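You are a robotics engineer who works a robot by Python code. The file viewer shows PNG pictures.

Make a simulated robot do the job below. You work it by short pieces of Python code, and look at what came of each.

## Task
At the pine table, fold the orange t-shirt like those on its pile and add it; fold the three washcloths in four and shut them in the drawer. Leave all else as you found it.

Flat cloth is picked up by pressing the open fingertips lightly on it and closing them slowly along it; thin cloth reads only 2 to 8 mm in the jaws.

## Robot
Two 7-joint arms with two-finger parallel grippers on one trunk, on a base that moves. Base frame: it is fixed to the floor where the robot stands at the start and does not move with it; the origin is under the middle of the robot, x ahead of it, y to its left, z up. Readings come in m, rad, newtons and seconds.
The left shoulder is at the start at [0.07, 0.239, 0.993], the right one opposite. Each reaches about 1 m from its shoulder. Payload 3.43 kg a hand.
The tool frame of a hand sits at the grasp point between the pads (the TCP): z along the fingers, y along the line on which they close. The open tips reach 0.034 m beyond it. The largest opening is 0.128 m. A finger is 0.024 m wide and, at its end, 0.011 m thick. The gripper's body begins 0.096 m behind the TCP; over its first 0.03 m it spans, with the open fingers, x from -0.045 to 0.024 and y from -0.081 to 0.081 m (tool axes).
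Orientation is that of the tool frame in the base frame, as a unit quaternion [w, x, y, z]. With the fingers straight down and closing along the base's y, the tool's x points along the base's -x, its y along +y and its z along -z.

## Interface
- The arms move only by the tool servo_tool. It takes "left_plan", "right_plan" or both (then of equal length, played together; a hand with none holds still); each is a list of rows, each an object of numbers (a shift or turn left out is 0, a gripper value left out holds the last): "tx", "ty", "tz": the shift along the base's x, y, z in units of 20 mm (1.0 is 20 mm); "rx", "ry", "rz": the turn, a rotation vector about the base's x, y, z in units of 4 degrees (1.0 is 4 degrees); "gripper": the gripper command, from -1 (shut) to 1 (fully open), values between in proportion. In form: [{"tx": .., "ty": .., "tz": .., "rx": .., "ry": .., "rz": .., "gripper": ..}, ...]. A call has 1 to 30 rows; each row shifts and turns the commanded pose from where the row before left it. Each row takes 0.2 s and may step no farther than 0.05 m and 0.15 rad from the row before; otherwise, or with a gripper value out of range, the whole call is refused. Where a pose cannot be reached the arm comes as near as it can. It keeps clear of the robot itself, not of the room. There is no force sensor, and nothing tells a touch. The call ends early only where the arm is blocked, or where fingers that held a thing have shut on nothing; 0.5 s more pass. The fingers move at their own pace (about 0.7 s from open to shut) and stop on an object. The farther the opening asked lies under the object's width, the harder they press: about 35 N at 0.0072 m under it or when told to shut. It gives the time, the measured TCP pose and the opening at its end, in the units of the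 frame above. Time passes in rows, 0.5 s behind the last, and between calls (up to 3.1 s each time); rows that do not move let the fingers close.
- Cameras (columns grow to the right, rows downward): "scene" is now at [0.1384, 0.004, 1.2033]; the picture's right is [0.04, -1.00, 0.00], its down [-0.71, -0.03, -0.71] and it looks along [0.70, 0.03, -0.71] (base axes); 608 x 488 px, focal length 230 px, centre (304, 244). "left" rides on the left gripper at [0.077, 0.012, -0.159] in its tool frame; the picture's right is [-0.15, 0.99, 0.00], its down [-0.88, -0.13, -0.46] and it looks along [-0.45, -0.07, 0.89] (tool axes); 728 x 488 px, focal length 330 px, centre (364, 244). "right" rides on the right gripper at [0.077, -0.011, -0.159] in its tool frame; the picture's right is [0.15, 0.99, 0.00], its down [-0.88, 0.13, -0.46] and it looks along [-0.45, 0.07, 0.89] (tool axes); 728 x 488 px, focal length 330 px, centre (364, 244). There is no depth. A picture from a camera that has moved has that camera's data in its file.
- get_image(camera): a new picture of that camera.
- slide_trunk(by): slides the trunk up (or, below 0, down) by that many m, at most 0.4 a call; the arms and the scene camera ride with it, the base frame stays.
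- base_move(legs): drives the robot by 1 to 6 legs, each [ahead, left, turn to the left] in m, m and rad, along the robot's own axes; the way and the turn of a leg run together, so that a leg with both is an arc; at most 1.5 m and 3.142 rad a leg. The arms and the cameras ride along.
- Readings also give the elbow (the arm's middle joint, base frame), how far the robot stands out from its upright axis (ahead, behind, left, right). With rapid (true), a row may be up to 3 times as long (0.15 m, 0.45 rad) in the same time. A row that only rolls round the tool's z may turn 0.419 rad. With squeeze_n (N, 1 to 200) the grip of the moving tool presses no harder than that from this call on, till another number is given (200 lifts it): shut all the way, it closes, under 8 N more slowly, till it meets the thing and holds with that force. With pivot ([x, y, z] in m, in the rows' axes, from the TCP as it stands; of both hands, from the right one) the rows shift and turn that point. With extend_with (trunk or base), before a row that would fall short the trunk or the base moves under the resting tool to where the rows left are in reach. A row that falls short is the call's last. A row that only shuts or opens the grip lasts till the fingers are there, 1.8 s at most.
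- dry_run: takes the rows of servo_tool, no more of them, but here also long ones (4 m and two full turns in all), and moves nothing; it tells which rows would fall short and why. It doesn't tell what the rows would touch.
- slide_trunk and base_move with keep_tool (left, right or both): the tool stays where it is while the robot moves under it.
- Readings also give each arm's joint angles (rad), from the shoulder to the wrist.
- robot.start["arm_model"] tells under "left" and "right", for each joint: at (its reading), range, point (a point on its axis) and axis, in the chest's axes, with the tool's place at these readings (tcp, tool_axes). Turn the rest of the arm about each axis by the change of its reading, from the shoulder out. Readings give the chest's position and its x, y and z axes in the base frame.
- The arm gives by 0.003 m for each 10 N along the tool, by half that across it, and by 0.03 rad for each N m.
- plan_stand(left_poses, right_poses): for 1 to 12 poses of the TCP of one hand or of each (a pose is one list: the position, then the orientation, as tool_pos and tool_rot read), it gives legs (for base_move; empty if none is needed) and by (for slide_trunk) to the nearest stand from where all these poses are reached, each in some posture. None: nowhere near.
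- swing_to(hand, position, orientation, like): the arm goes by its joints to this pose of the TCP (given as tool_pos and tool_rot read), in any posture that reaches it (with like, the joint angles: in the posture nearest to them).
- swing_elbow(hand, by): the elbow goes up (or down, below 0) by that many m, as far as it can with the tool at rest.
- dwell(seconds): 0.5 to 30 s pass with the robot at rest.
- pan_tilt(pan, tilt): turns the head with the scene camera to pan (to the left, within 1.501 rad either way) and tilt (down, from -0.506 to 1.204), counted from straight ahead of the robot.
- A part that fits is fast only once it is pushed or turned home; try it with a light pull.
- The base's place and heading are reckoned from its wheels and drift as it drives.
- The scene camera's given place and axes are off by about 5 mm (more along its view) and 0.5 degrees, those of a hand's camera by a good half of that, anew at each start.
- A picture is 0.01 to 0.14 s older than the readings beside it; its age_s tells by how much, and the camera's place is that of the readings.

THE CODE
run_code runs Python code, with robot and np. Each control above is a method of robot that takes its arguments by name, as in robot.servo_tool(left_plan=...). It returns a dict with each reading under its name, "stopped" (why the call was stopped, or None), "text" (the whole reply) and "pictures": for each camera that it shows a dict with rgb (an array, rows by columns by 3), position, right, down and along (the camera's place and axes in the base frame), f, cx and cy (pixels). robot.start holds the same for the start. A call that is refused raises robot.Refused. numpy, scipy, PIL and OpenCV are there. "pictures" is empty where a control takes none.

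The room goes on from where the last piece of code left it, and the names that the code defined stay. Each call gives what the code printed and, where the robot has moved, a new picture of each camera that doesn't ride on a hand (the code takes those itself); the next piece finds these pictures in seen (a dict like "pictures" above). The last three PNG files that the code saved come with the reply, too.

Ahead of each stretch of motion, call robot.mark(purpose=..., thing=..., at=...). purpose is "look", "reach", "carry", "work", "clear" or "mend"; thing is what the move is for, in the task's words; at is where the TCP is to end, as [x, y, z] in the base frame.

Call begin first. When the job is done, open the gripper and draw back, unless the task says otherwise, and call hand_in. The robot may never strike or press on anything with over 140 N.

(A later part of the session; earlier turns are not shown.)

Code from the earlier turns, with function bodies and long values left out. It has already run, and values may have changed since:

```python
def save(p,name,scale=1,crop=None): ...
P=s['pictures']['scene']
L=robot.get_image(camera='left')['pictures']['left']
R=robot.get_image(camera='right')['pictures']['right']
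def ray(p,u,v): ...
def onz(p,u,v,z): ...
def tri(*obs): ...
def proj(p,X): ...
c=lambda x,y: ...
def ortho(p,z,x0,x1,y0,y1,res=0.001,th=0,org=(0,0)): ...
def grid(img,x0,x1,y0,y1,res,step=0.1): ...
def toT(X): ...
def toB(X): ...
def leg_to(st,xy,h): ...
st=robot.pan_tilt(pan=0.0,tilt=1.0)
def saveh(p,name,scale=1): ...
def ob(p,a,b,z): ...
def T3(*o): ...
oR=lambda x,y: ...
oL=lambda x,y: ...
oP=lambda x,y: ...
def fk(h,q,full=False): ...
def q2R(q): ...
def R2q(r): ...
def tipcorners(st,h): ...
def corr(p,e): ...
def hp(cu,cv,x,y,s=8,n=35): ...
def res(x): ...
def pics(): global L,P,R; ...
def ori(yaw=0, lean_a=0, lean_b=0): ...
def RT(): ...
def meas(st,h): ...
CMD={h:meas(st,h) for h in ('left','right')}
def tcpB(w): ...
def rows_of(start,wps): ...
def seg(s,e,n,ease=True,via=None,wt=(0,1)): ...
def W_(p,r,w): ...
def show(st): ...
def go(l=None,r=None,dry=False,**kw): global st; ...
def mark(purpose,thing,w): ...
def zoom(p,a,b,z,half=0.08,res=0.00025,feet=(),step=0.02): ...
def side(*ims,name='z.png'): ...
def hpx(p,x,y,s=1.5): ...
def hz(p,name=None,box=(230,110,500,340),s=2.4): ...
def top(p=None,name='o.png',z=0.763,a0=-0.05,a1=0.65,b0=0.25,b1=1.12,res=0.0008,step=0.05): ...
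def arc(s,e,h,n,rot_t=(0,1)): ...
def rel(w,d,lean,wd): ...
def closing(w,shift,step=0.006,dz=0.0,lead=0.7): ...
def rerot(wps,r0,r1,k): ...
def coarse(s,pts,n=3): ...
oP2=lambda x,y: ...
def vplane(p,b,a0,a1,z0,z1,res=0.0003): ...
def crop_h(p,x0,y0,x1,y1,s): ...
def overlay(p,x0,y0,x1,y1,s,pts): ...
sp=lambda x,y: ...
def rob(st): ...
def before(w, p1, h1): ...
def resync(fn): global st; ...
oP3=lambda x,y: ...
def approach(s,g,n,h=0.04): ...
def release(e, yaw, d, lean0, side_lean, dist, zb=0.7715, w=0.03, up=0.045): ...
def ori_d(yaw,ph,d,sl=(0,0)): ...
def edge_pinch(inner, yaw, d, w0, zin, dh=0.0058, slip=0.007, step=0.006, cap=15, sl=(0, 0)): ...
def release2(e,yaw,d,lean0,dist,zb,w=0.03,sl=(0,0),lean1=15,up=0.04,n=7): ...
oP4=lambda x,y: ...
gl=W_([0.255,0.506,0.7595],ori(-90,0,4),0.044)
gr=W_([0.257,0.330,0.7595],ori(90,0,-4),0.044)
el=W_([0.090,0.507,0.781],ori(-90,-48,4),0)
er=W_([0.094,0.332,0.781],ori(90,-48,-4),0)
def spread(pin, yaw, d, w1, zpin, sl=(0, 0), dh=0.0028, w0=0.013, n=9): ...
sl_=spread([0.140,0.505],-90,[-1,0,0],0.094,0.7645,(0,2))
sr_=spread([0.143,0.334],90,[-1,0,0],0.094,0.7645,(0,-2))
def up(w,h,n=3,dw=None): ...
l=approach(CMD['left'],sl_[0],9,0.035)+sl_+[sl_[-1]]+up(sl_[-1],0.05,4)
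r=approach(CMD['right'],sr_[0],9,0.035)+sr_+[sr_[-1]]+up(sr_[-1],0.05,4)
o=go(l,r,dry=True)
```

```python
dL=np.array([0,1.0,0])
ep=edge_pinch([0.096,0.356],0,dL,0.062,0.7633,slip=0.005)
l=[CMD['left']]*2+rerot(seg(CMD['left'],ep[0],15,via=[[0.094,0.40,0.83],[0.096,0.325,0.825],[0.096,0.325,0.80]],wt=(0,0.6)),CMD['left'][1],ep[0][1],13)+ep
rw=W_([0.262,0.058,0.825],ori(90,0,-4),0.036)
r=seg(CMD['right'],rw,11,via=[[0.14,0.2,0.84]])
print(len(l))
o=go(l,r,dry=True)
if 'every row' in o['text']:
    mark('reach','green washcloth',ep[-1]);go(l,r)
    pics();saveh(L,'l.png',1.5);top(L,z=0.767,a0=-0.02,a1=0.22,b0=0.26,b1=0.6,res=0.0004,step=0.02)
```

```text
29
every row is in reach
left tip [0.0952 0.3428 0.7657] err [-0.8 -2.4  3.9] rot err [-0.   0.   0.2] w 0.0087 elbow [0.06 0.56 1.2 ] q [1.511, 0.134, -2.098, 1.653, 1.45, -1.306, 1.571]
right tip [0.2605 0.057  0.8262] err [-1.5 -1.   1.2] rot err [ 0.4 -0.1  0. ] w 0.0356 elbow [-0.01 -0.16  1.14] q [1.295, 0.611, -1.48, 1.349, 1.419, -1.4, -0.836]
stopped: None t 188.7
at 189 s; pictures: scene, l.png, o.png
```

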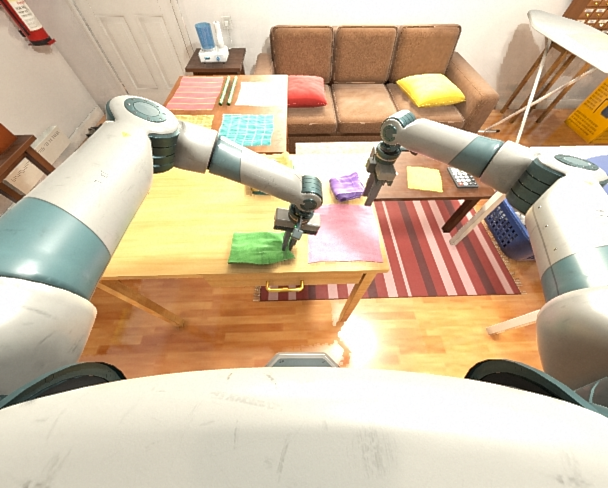

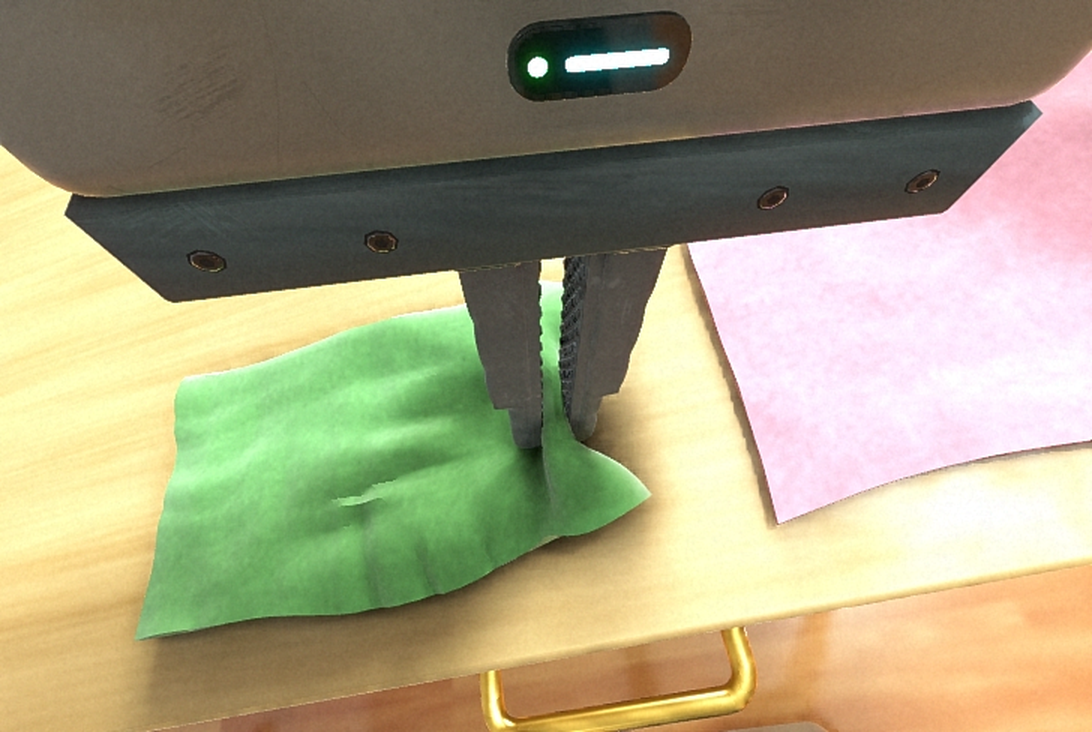

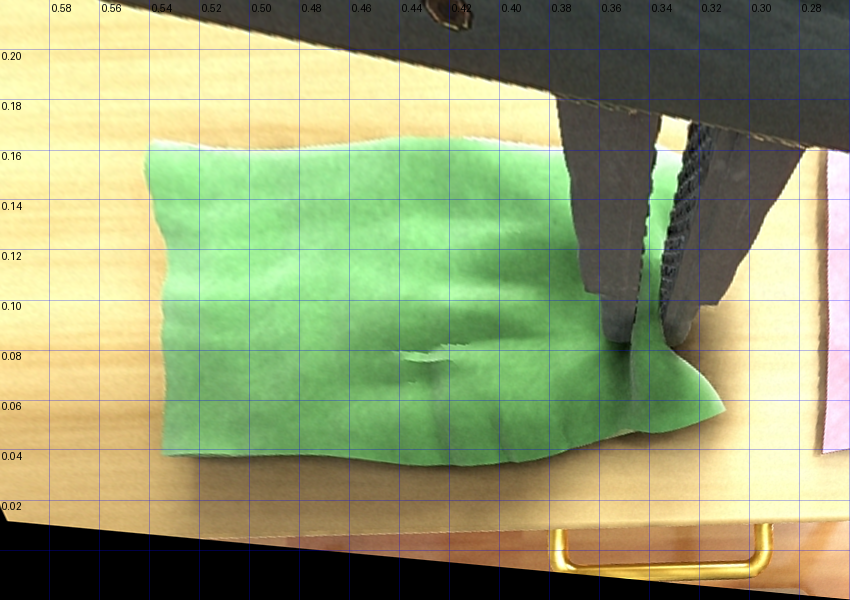

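```python
el=W_([0.096,0.481,0.792],ori_d(0,55,dL),0)
ll=arc(CMD['left'],el,0.046,17)
o=go(ll,None,dry=True)
if 'every row' in o['text']:
    mark('work','green washcloth',el);go(ll[:8],None)
    pics();saveh(L,'l.png',1.5);save(P,'s.png',8,(200,180,340,290))
```

```text
every row is in reach
left tip [0.0948 0.4061 0.8225] err [-1.2 -0.2  1.4] rot err [ 0.2 -0.2  0.2] w 0.0081 elbow [-0.02  0.78  1.22] q [1.531, 0.675, -1.979, 1.953, 1.454, -0.888, 1.283]
right tip [0.2607 0.0589 0.8271] err [-1.3  0.9  2.1] rot err [ 0.3 -0.1  0. ] w 0.0356 elbow [-0.01 -0.16  1.14] q [1.295, 0.609, -1.48, 1.347, 1.419, -1.4, -0.838]
stopped: None t 190.7
at 191 s; pictures: scene, l.png, s.png
```

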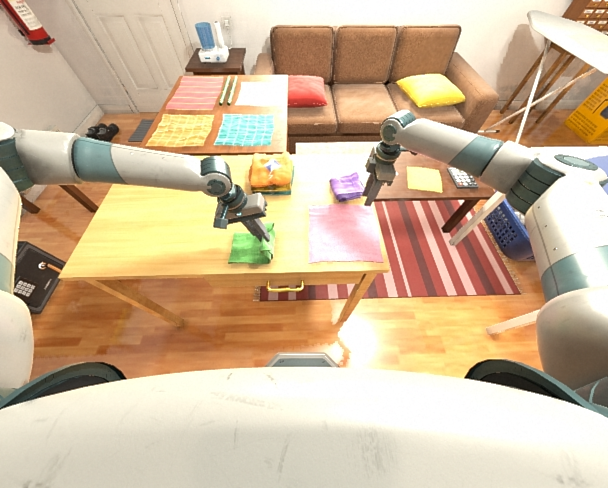

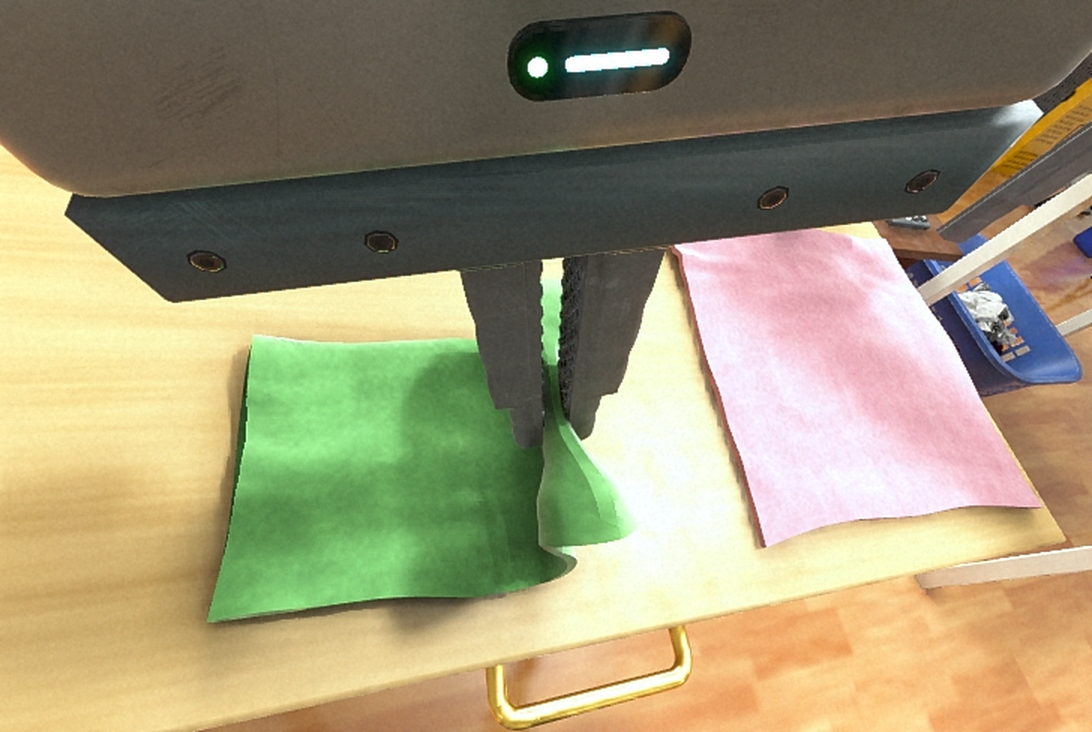

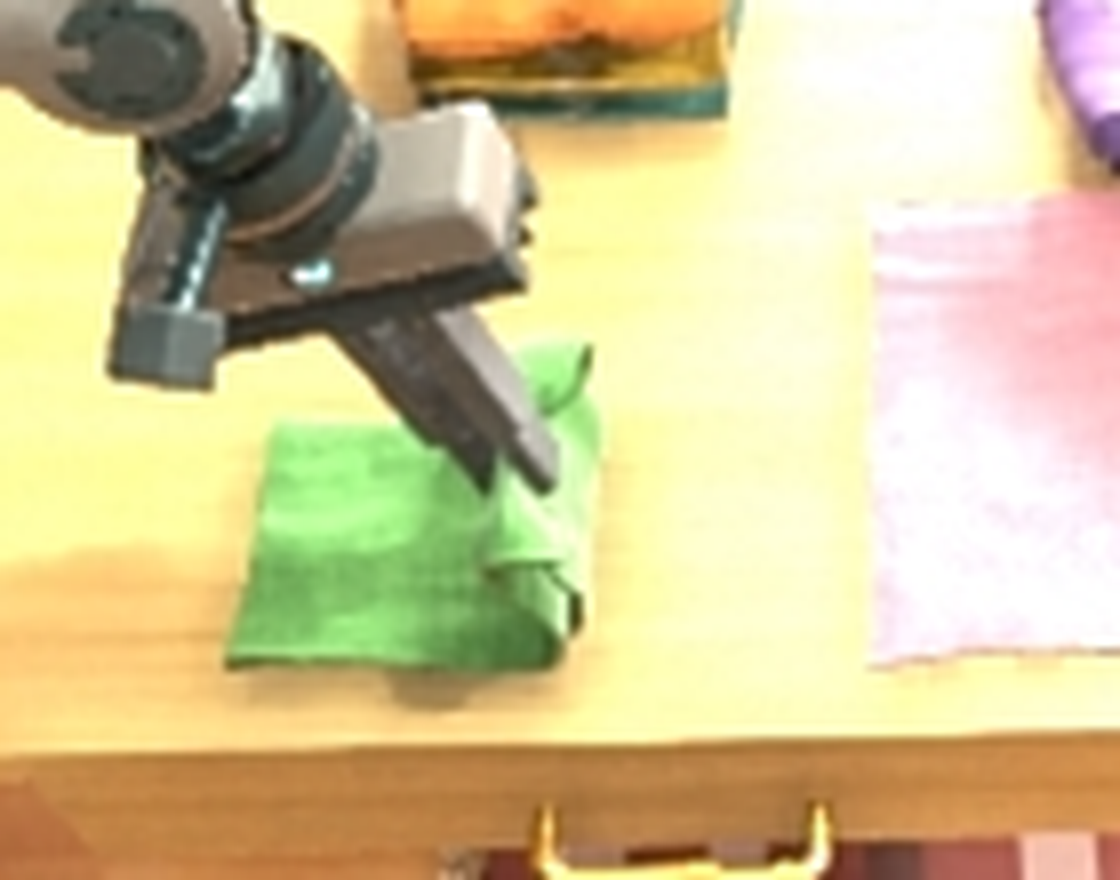

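```python
l=release2(el,0,dL,55,0.078,0.783)
o=go(ll[8:]+l,None,dry=True)
if 'every row' in o['text']:
    mark('work','green washcloth',el);go(ll[8:],None)
    pics();saveh(L,'l0.png',1.5)
    mark('clear','green washcloth',l[-1]);go(l,None)
    pics();saveh(L,'l.png',1.5);side(top(L,None,z=0.772,a0=-0.02,a1=0.22,b0=0.36,b1=0.6,res=0.0004,step=0.02),top(P,None,z=0.772,a0=-0.02,a1=0.22,b0=0.36,b1=0.6,res=0.0004,step=0.02),name='o.png')
```

```text
every row is in reach
left tip [0.0944 0.4811 0.7926] err [-1.6  0.1  0.6] rot err [-0.1  0.1 -0. ] w 0.0077 elbow [-0.15  0.88  1.1 ] q [0.998, 1.004, -1.56, 1.649, 2.332, -0.745, -0.007]
right tip [0.2609 0.059  0.8269] err [-1.1  1.   1.9] rot err [0.3 0.  0. ] w 0.0356 elbow [-0.01 -0.16  1.14] q [1.295, 0.609, -1.48, 1.346, 1.419, -1.4, -0.838]
stopped: None t 192.9
left tip [0.0949 0.5704 0.8247] err [-1.1 -0.6  1.7] rot err [0.1 0.1 0.1] w 0.0297 elbow [-0.06  0.83  1.24] q [1.611, 0.843, -2.051, 1.967, 1.408, -1.148, 1.152]
right tip [0.261  0.0588 0.8268] err [-1.   0.8  1.8] rot err [0.3 0.  0. ] w 0.0356 elbow [-0.01 -0.16  1.14] q [1.293, 0.609, -1.48, 1.347, 1.417, -1.398, -0.838]
stopped: None t 196.4
at 196 s; pictures: scene, l0.png, l.png, o.png
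```

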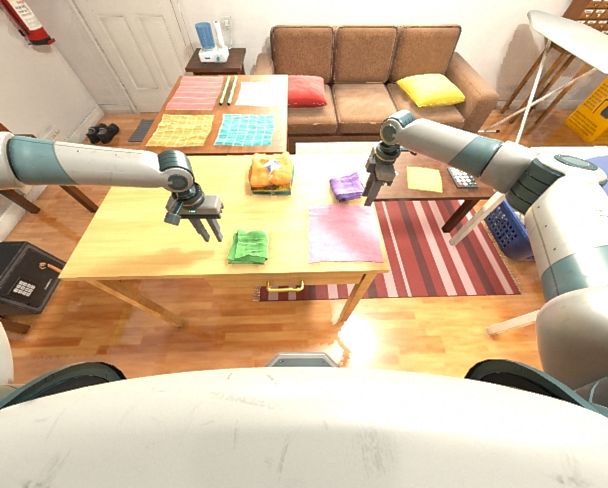

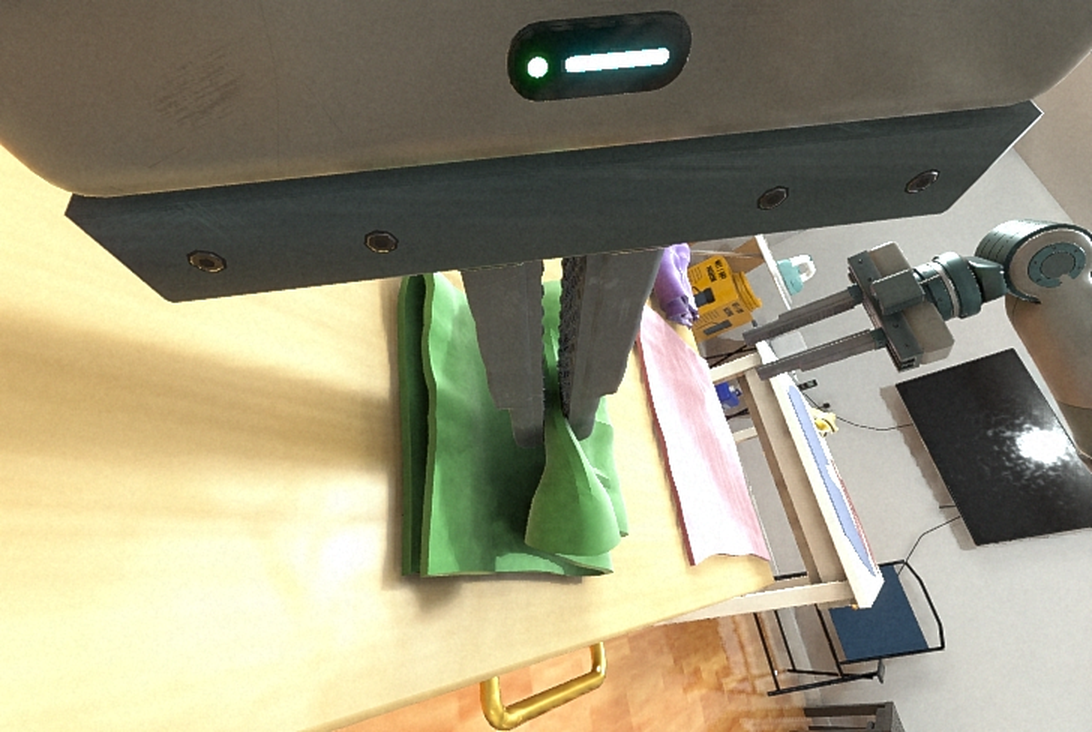

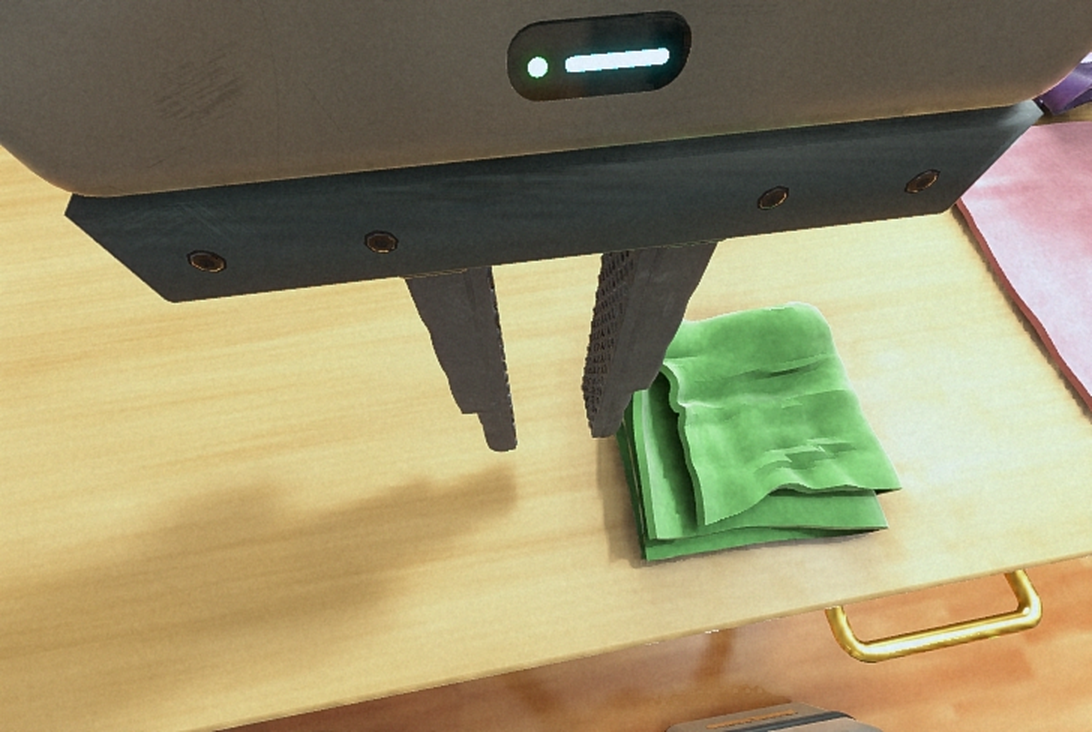

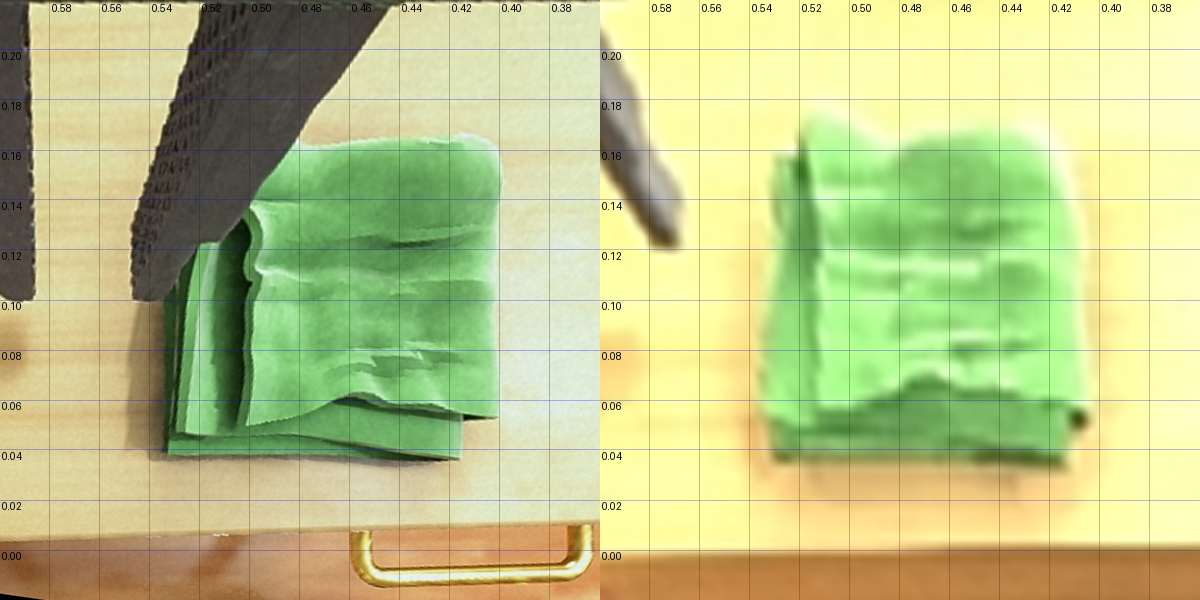

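```python
lw=W_([0.270,0.235,0.805],ori(-90,0,2),0.036);rw=W_([0.272,0.058,0.805],ori(90,0,-2),0.036)
l=seg(CMD['left'],lw,15,via=[[0.2,0.36,0.87]]);r=[CMD['right']]*10+seg(CMD['right'],rw,5)
o=go(l,r,dry=True)
if 'every row' in o['text']:
    mark('reach','pink washcloth',lw);go(l,r)
    pics();side(top(L,None,z=0.763,a0=0.0,a1=0.34,b0=0.12,b1=0.32,res=0.0004,step=0.02),top(R,None,z=0.763,a0=0.0,a1=0.34,b0=-0.02,b1=0.18,res=0.0004,step=0.02),name='o.png')
```

```text
every row is in reach
left tip [0.2684 0.2349 0.8057] err [-1.6 -0.1  0.7] rot err [0.1 0.2 0.2] w 0.0357 elbow [0.05 0.49 1.18] q [1.429, -0.028, -1.847, 0.925, 1.639, -1.239, -0.611]
right tip [0.2708 0.0574 0.8061] err [-1.2 -0.6  1.1] rot err [0.4 0.2 0.1] w 0.0356 elbow [-0.   -0.15  1.14] q [1.276, 0.564, -1.497, 1.272, 1.388, -1.388, -0.859]
stopped: None t 200.8
at 201 s; pictures: scene, o.png
```

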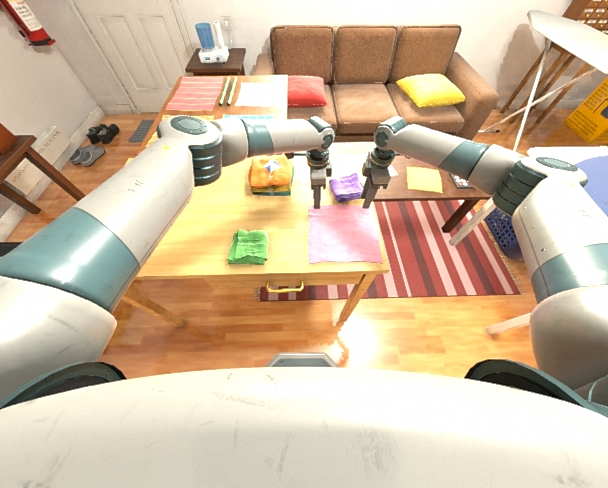

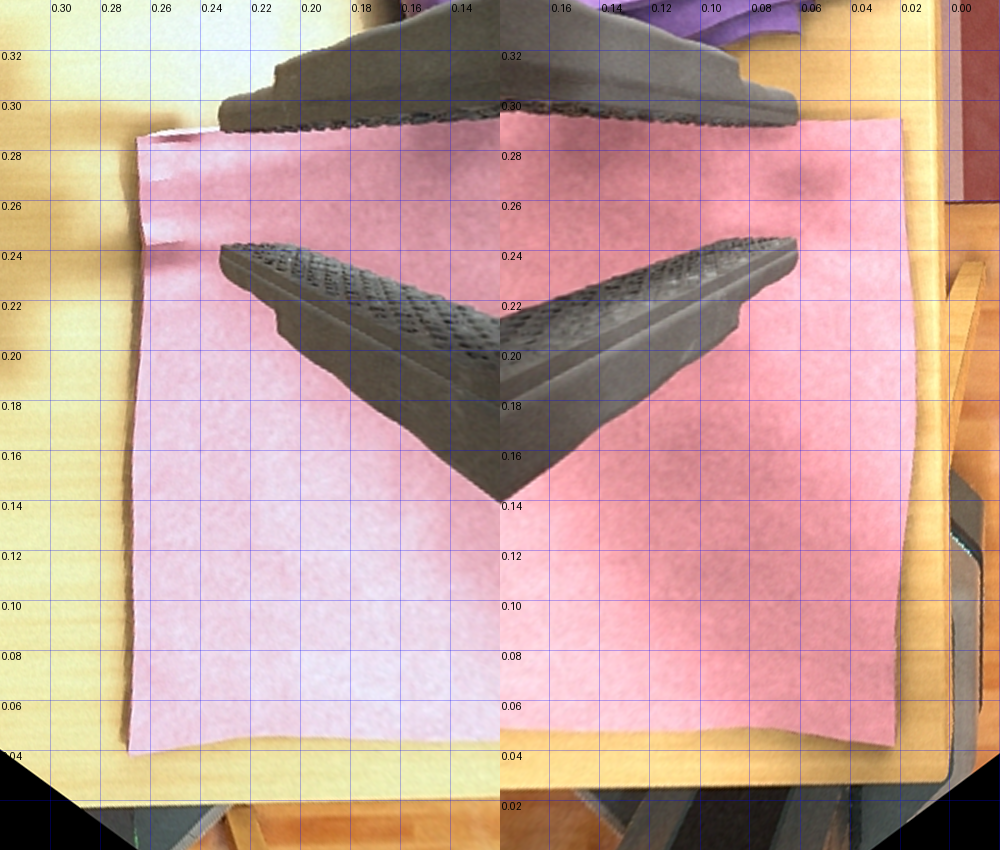

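```python
dN=np.array([-1.0,0,0])
epl=edge_pinch([0.2535,0.235],-90,dN,0.040,0.7598,dh=0.0026,slip=0.003,step=0.005,cap=5.5,sl=(0,2));epr=edge_pinch([0.256,0.058],90,dN,0.040,0.7598,dh=0.0026,slip=0.003,step=0.005,cap=5.5,sl=(0,-2))
l=seg(CMD['left'],epl[0],5,wt=(0,0.3))+epl;r=seg(CMD['right'],epr[0],5,wt=(0,0.3))+epr
o=go(l,r,dry=True)
if 'every row' in o['text']:
    mark('reach','pink washcloth',epr[-1]);go(l,r)
    pics();side(hz(L),hz(R));side(top(L,None,z=0.763,a0=0.0,a1=0.34,b0=0.12,b1=0.32,res=0.0004,step=0.02),top(R,None,z=0.763,a0=0.0,a1=0.34,b0=-0.02,b1=0.18,res=0.0004,step=0.02),name='o.png')
```

```text
every row is in reach
left tip [0.2621 0.2346 0.7627] err [-0.4 -0.4  3.4] rot err [ 0.1 -0.1  0.2] w 0.0069 elbow [0.04 0.45 1.14] q [1.33, -0.113, -1.805, 0.672, 1.672, -1.297, -0.785]
right tip [0.2651 0.0582 0.7627] err [0.1 0.2 3.5] rot err [ 0.2  0.  -0. ] w 0.0045 elbow [ 0.   -0.12  1.12] q [1.223, 0.487, -1.494, 1.096, 1.421, -1.408, -0.962]
stopped: None t 203.8
at 204 s; pictures: scene, z.png, o.png
```

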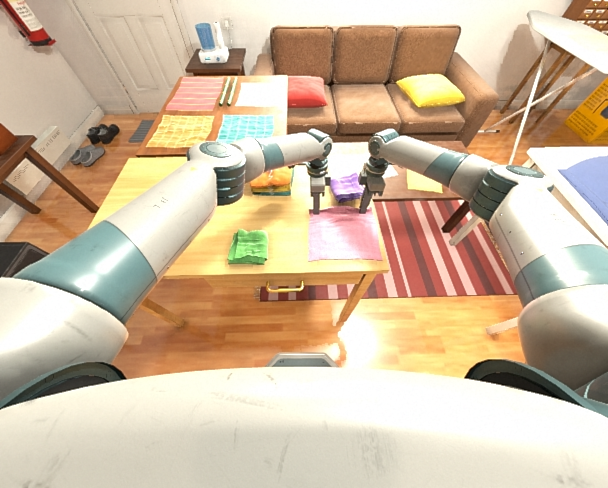

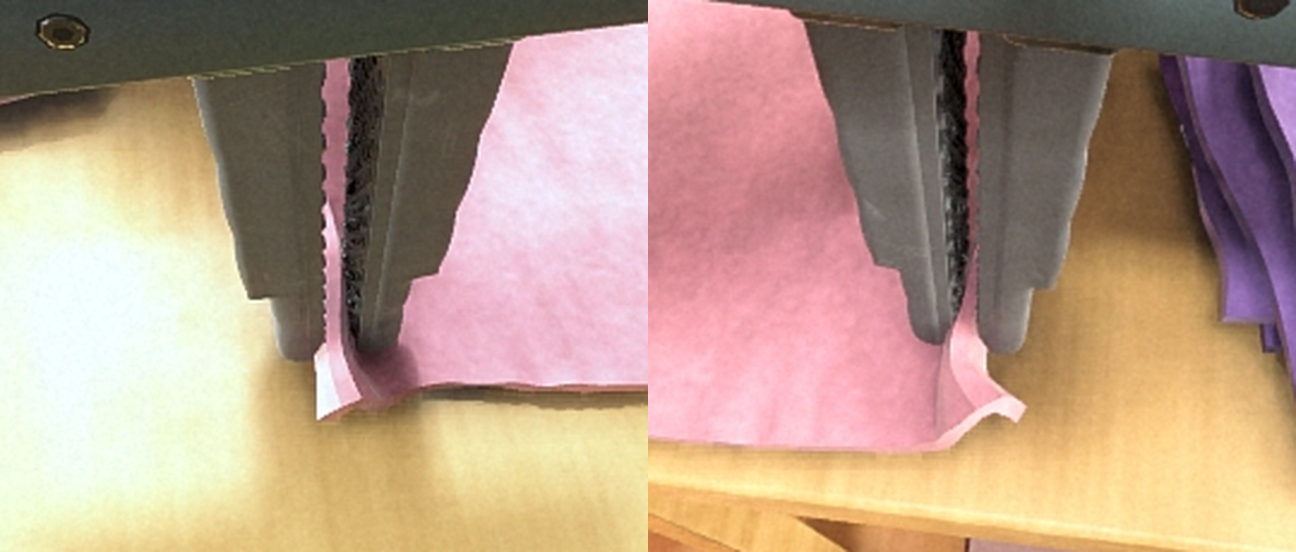

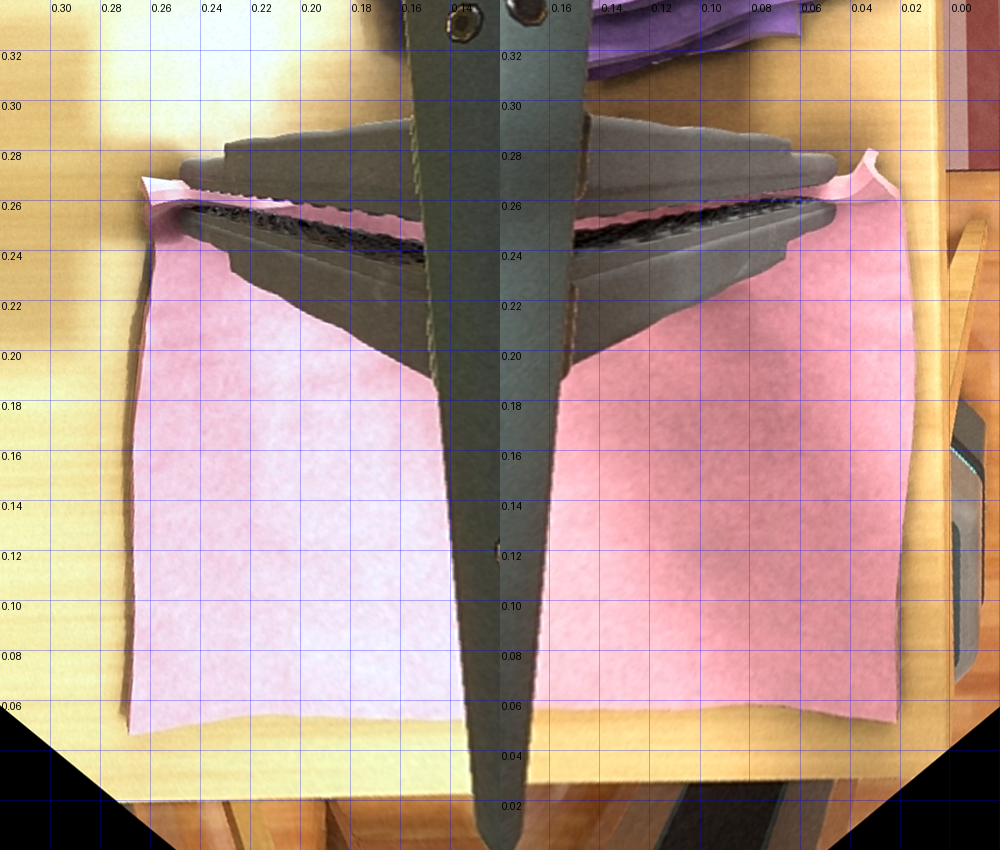

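```python
el=W_([0.088,0.237,0.781],ori(-90,-50,3),0);er=W_([0.093,0.060,0.781],ori(90,-50,-3),0)
l=arc(CMD['left'],el,0.062,17);r=arc(CMD['right'],er,0.062,17)
o=go(l,r,dry=True)
if 'every row' in o['text']:
    mark('work','pink washcloth',er);go(l,r)
    pics();side(crop_h(L,280,240,500,380,3),crop_h(R,270,240,490,410,3));side(vplane(L,0.268,0.02,0.20,0.745,0.82,0.0003),vplane(R,0.021,0.02,0.20,0.745,0.82,0.0003),name='v.png')
```

```text
every row is in reach
left tip [0.0865 0.2374 0.7822] err [-1.5  0.4  1.2] rot err [-0.  0.  0.] w 0.0057 elbow [0.04 0.48 1.14] q [1.375, -0.065, -2.297, 2.011, 0.374, -1.663, 0.876]
right tip [0.0916 0.0597 0.7828] err [-1.4 -0.3  1.8] rot err [0.1 0.  0.4] w 0.0042 elbow [-0.17 -0.27  1.05] q [0.791, 0.948, -1.66, 2.304, -0.166, -1.316, 0.105]
stopped: None t 207.9
at 208 s; pictures: scene, z.png, v.png
```

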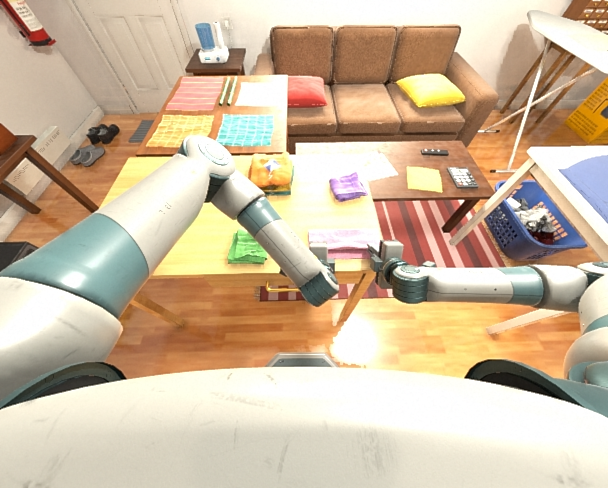

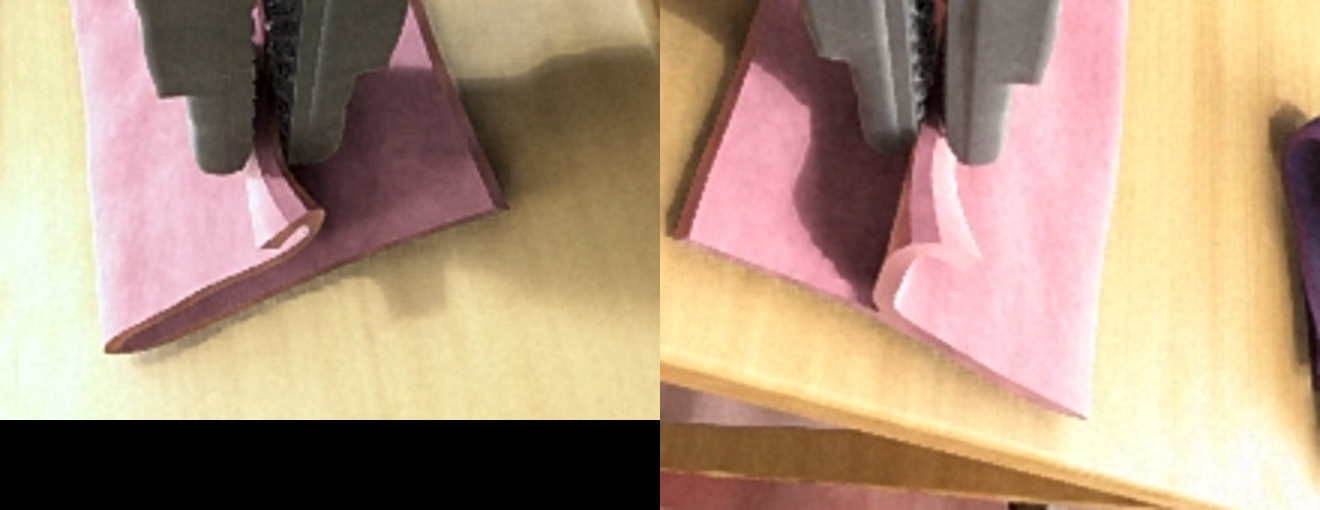

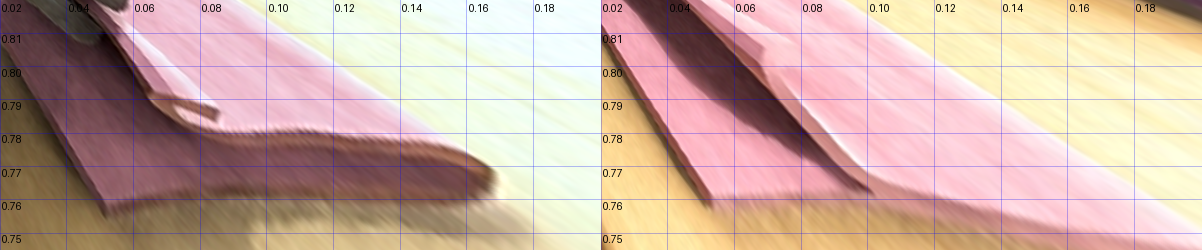

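```python
l=release(el,-90,[-1,0,0],50,(0,3),0.060,zb=0.7715);r=release(er,90,[-1,0,0],50,(0,-3),0.060,zb=0.7715)
o=go(l,r,dry=True)
if 'every row' in o['text']:
    mark('clear','pink washcloth',r[-1]);go(l,r)
    pics();saveh(L,'l.png',1.5);saveh(R,'r.png',1.5);side(top(L,None,z=0.767,a0=-0.04,a1=0.24,b0=0.08,b1=0.32,res=0.0004,step=0.02),top(R,None,z=0.767,a0=-0.04,a1=0.24,b0=-0.02,b1=0.22,res=0.0004,step=0.02),name='o.png')
```

```text
every row is in reach
left tip [0.0141 0.2376 0.8175] err [-1.9  0.6  1. ] rot err [-0.1  0.1 -0.2] w 0.0297 elbow [0.06 0.56 1.23] q [1.553, 0.127, -2.007, 1.922, 1.374, -1.115, 0.267]
right tip [0.0198 0.0596 0.8179] err [-1.2 -0.4  1.4] rot err [ 0.3 -0.  -0.2] w 0.0302 elbow [-0.1  -0.27  1.14] q [1.194, 0.922, -1.587, 2.194, 1.21, -1.395, -0.271]
stopped: None t 211.2
at 211 s; pictures: scene, l.png, r.png, o.png
```

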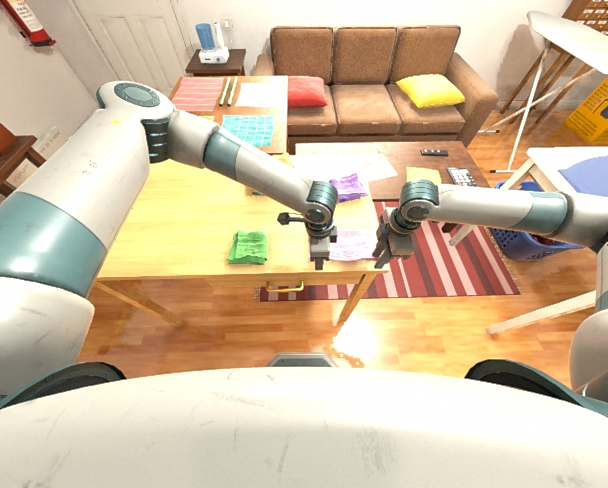

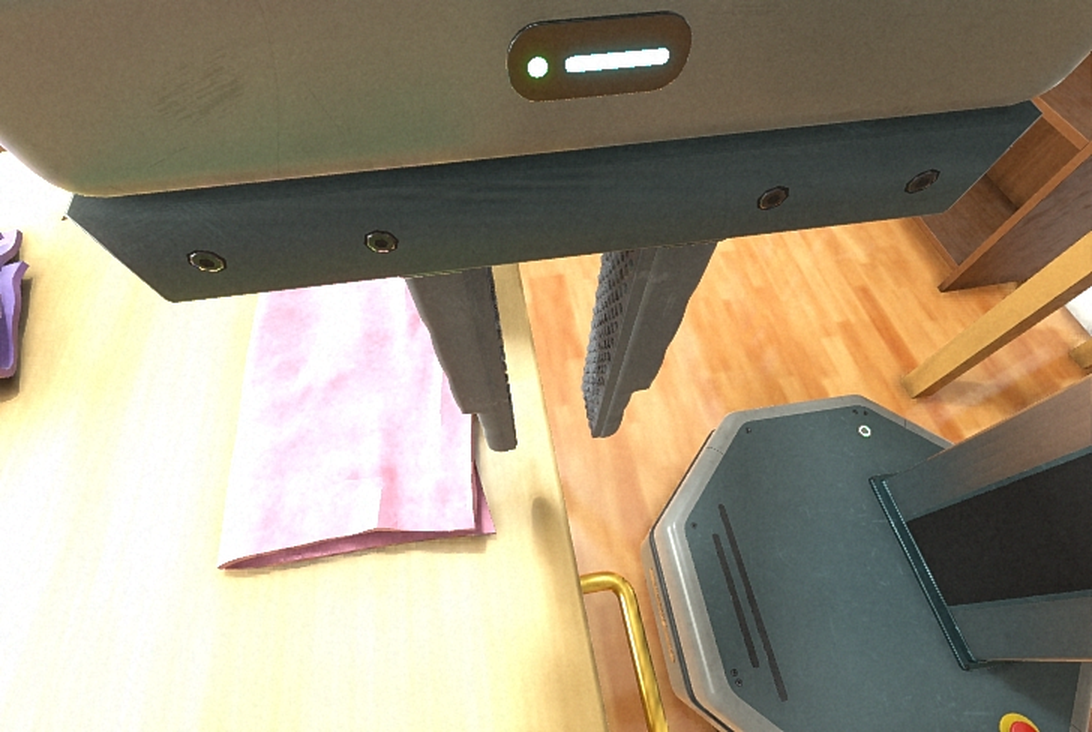

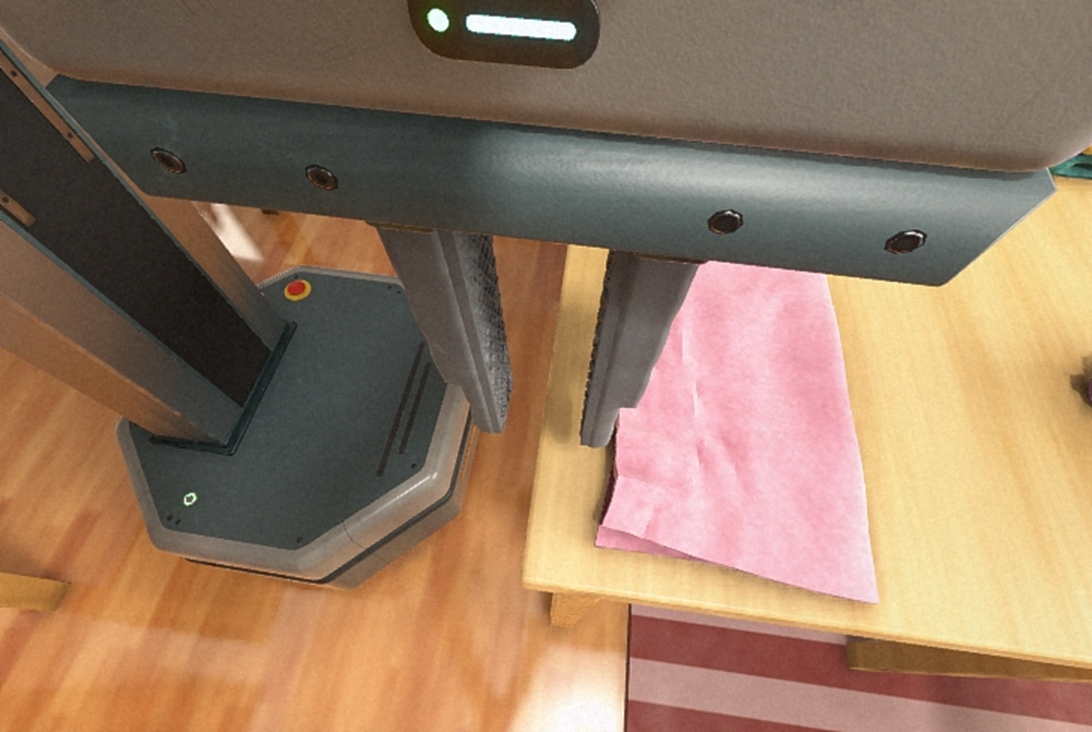

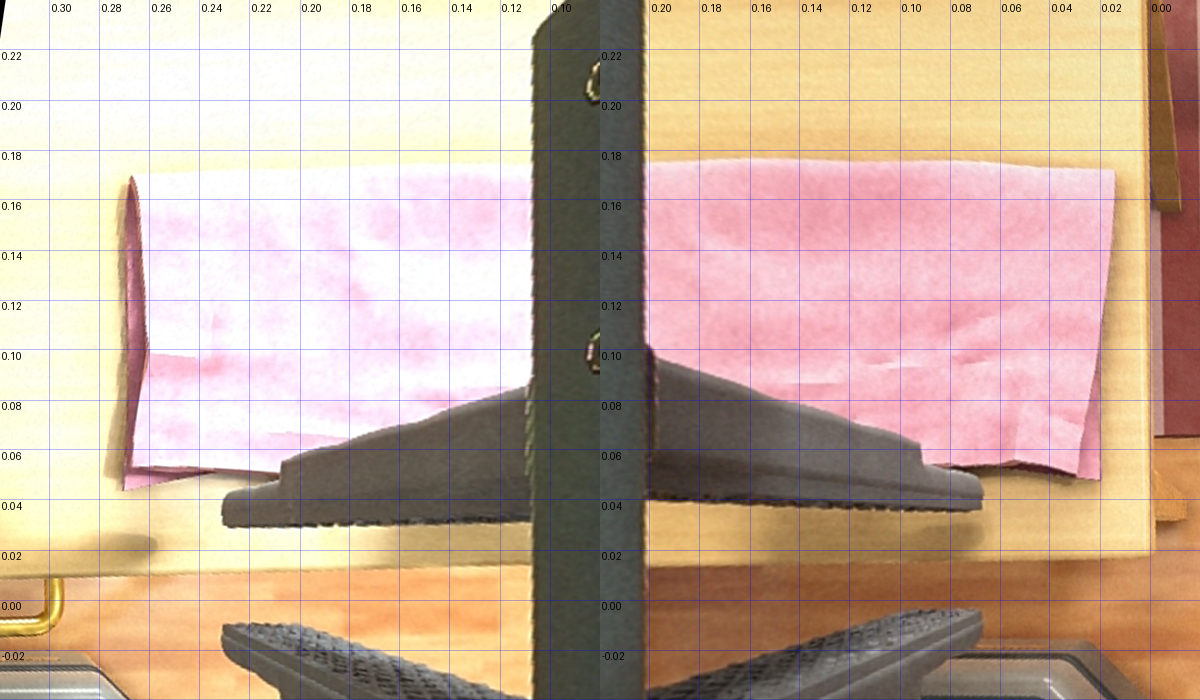

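```python
dR=np.array([0,-1.0,0])
ep=edge_pinch([0.108,0.210],0,dR,0.062,0.7633,slip=0.005)
r=[CMD['right']]*2+rerot(seg(CMD['right'],ep[0],15,via=[[0.07,0.16,0.83],[0.108,0.241,0.825],[0.108,0.241,0.80]],wt=(0,0.6)),CMD['right'][1],ep[0][1],13)+ep
lw=W_([-0.02,0.50,0.83],ori(-90,-8,6),0.04)
l=seg(CMD['left'],lw,10)
o=go(l,r,dry=True)
if 'every row' in o['text']:
    mark('reach','pink washcloth',ep[-1]);go(l,r)
    pics();saveh(R,'r.png',1.5);top(R,z=0.767,a0=-0.02,a1=0.22,b0=-0.03,b1=0.31,res=0.0004,step=0.02)
```

```text
every row is in reach
time_s: 217.3
left_tool_pos: [0.636, 0.3, 0.865]
left_tool_rot: [0.088, 0.792, 0.604, 0.0]
left_width: 0.0386
left_joint angles: [1.609, 0.845, -2.183, 2.424, 0.955, -1.093, 0.159]
left_elbow: [0.686, 0.63, 1.241]
right_tool_pos: [0.6925, 0.0017, 0.7983]
right_tool_rot: [-0.018, 0.132, 0.983, -0.128]
right_width: 0.0144
right_joint angles: [1.096, 0.276, -1.513, 1.644, 1.056, -1.784, 1.361]
right_elbow: [0.526, -0.226, 1.057]
left joints allow a turn about the tool's z of: [3.316, -3.142]
right joints allow a turn about the tool's z of: [1.745, -4.538]
trunk travel left (down, up): [-0.728, 0.212]
robot x, y, heading: [0.1814, 0.2072, -0.268]
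stands out: [0.59, 0.3, 0.63, 0.39]
chest position: [0.1867, 0.2047, 1.2472]
chest axes: [[0.9651, -0.2619, -0.0039], [0.2619, 0.9651, -0.001], [0.004, 0.0, 1.0]]
head pan, tilt: [0.002, 1.0]
stopped in row 26 (right hand): the held thing left the tool; the commanded pose is now the measured one
left tip [-0.0214  0.5014  0.8315] err [-1.4  1.4  1.5] rot err [-0.1 -0.  -0. ] w 0.0386 elbow [-0.07  0.84  1.24] q [1.609, 0.845, -2.183, 2.424, 0.955, -1.093, 0.159]
right tip [0.107  0.2235 0.7654] err [-1.   2.7  3.7] rot err [ 0.1  0.1 -0. ] w 0.0144 elbow [ 0.01 -0.03  1.06] q [1.096, 0.276, -1.513, 1.644, 1.056, -1.784, 1.361]
stopped: stopped in row 26 (right hand): the held thing left the tool; the commanded pose is now the measured one t 217.3
at 217 s; pictures: scene, r.png, o.png
```

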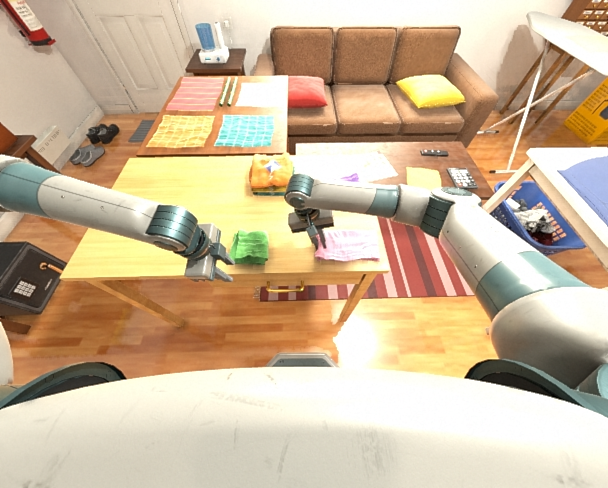

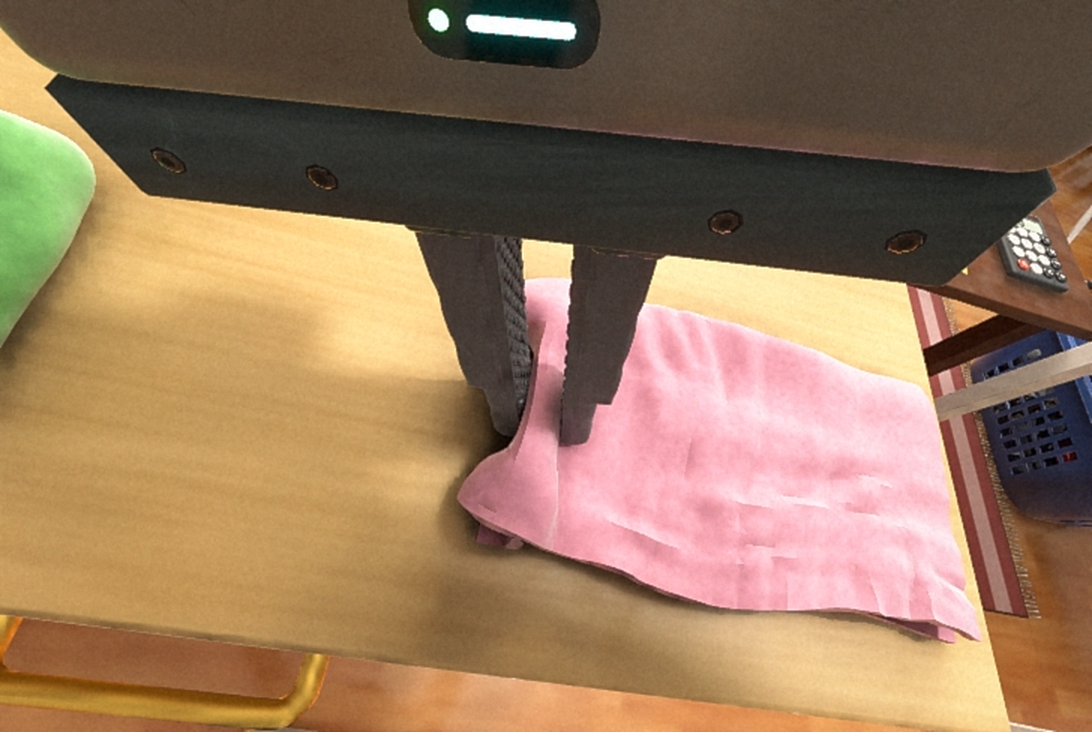

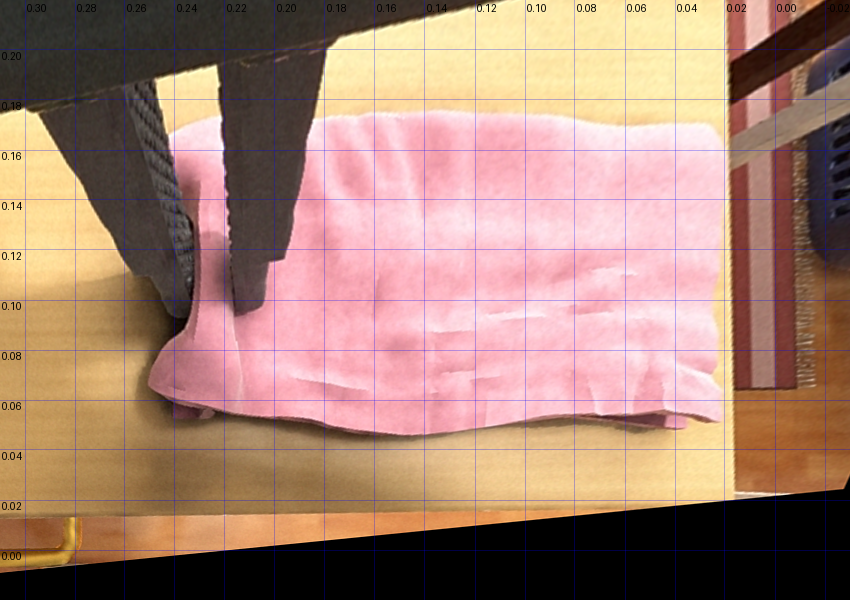

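```python
m=meas(st,'right');CMD['right']=(m[0],m[1],m[2])
f=W_(m[0]+[0,-0.001,-0.002],m[1],0.0)
mark('reach','pink washcloth',f);go(None,[f,f,f])
pics();hz(R,'z.png',s=3.5)
A_=toT(onz(*hpx(R,977,640),0.772));A2=toT(onz(*hpx(R,954,641),0.763));B_=toT(onz(*hpx(R,922,388),0.767));print(A_,A2,B_)
```

```text
left tip [-0.0217  0.5016  0.8316] err [-1.7  1.6  1.6] rot err [-0.1 -0.  -0. ] w 0.0386 elbow [-0.07  0.84  1.24] q [1.609, 0.845, -2.183, 2.424, 0.955, -1.093, 0.159]
right tip [0.107  0.223  0.7654] err [0.1 0.5 1.9] rot err [-0.1  0.1  0.1] w 0.0081 elbow [ 0.01 -0.03  1.06] q [1.096, 0.278, -1.513, 1.642, 1.056, -1.784, 1.358]
stopped: None t 218.1
[0.0515 0.0296 0.772 ] [0.0503 0.0307 0.763 ] [0.1702 0.0242 0.767 ]
at 218 s; pictures: scene, z.png
```

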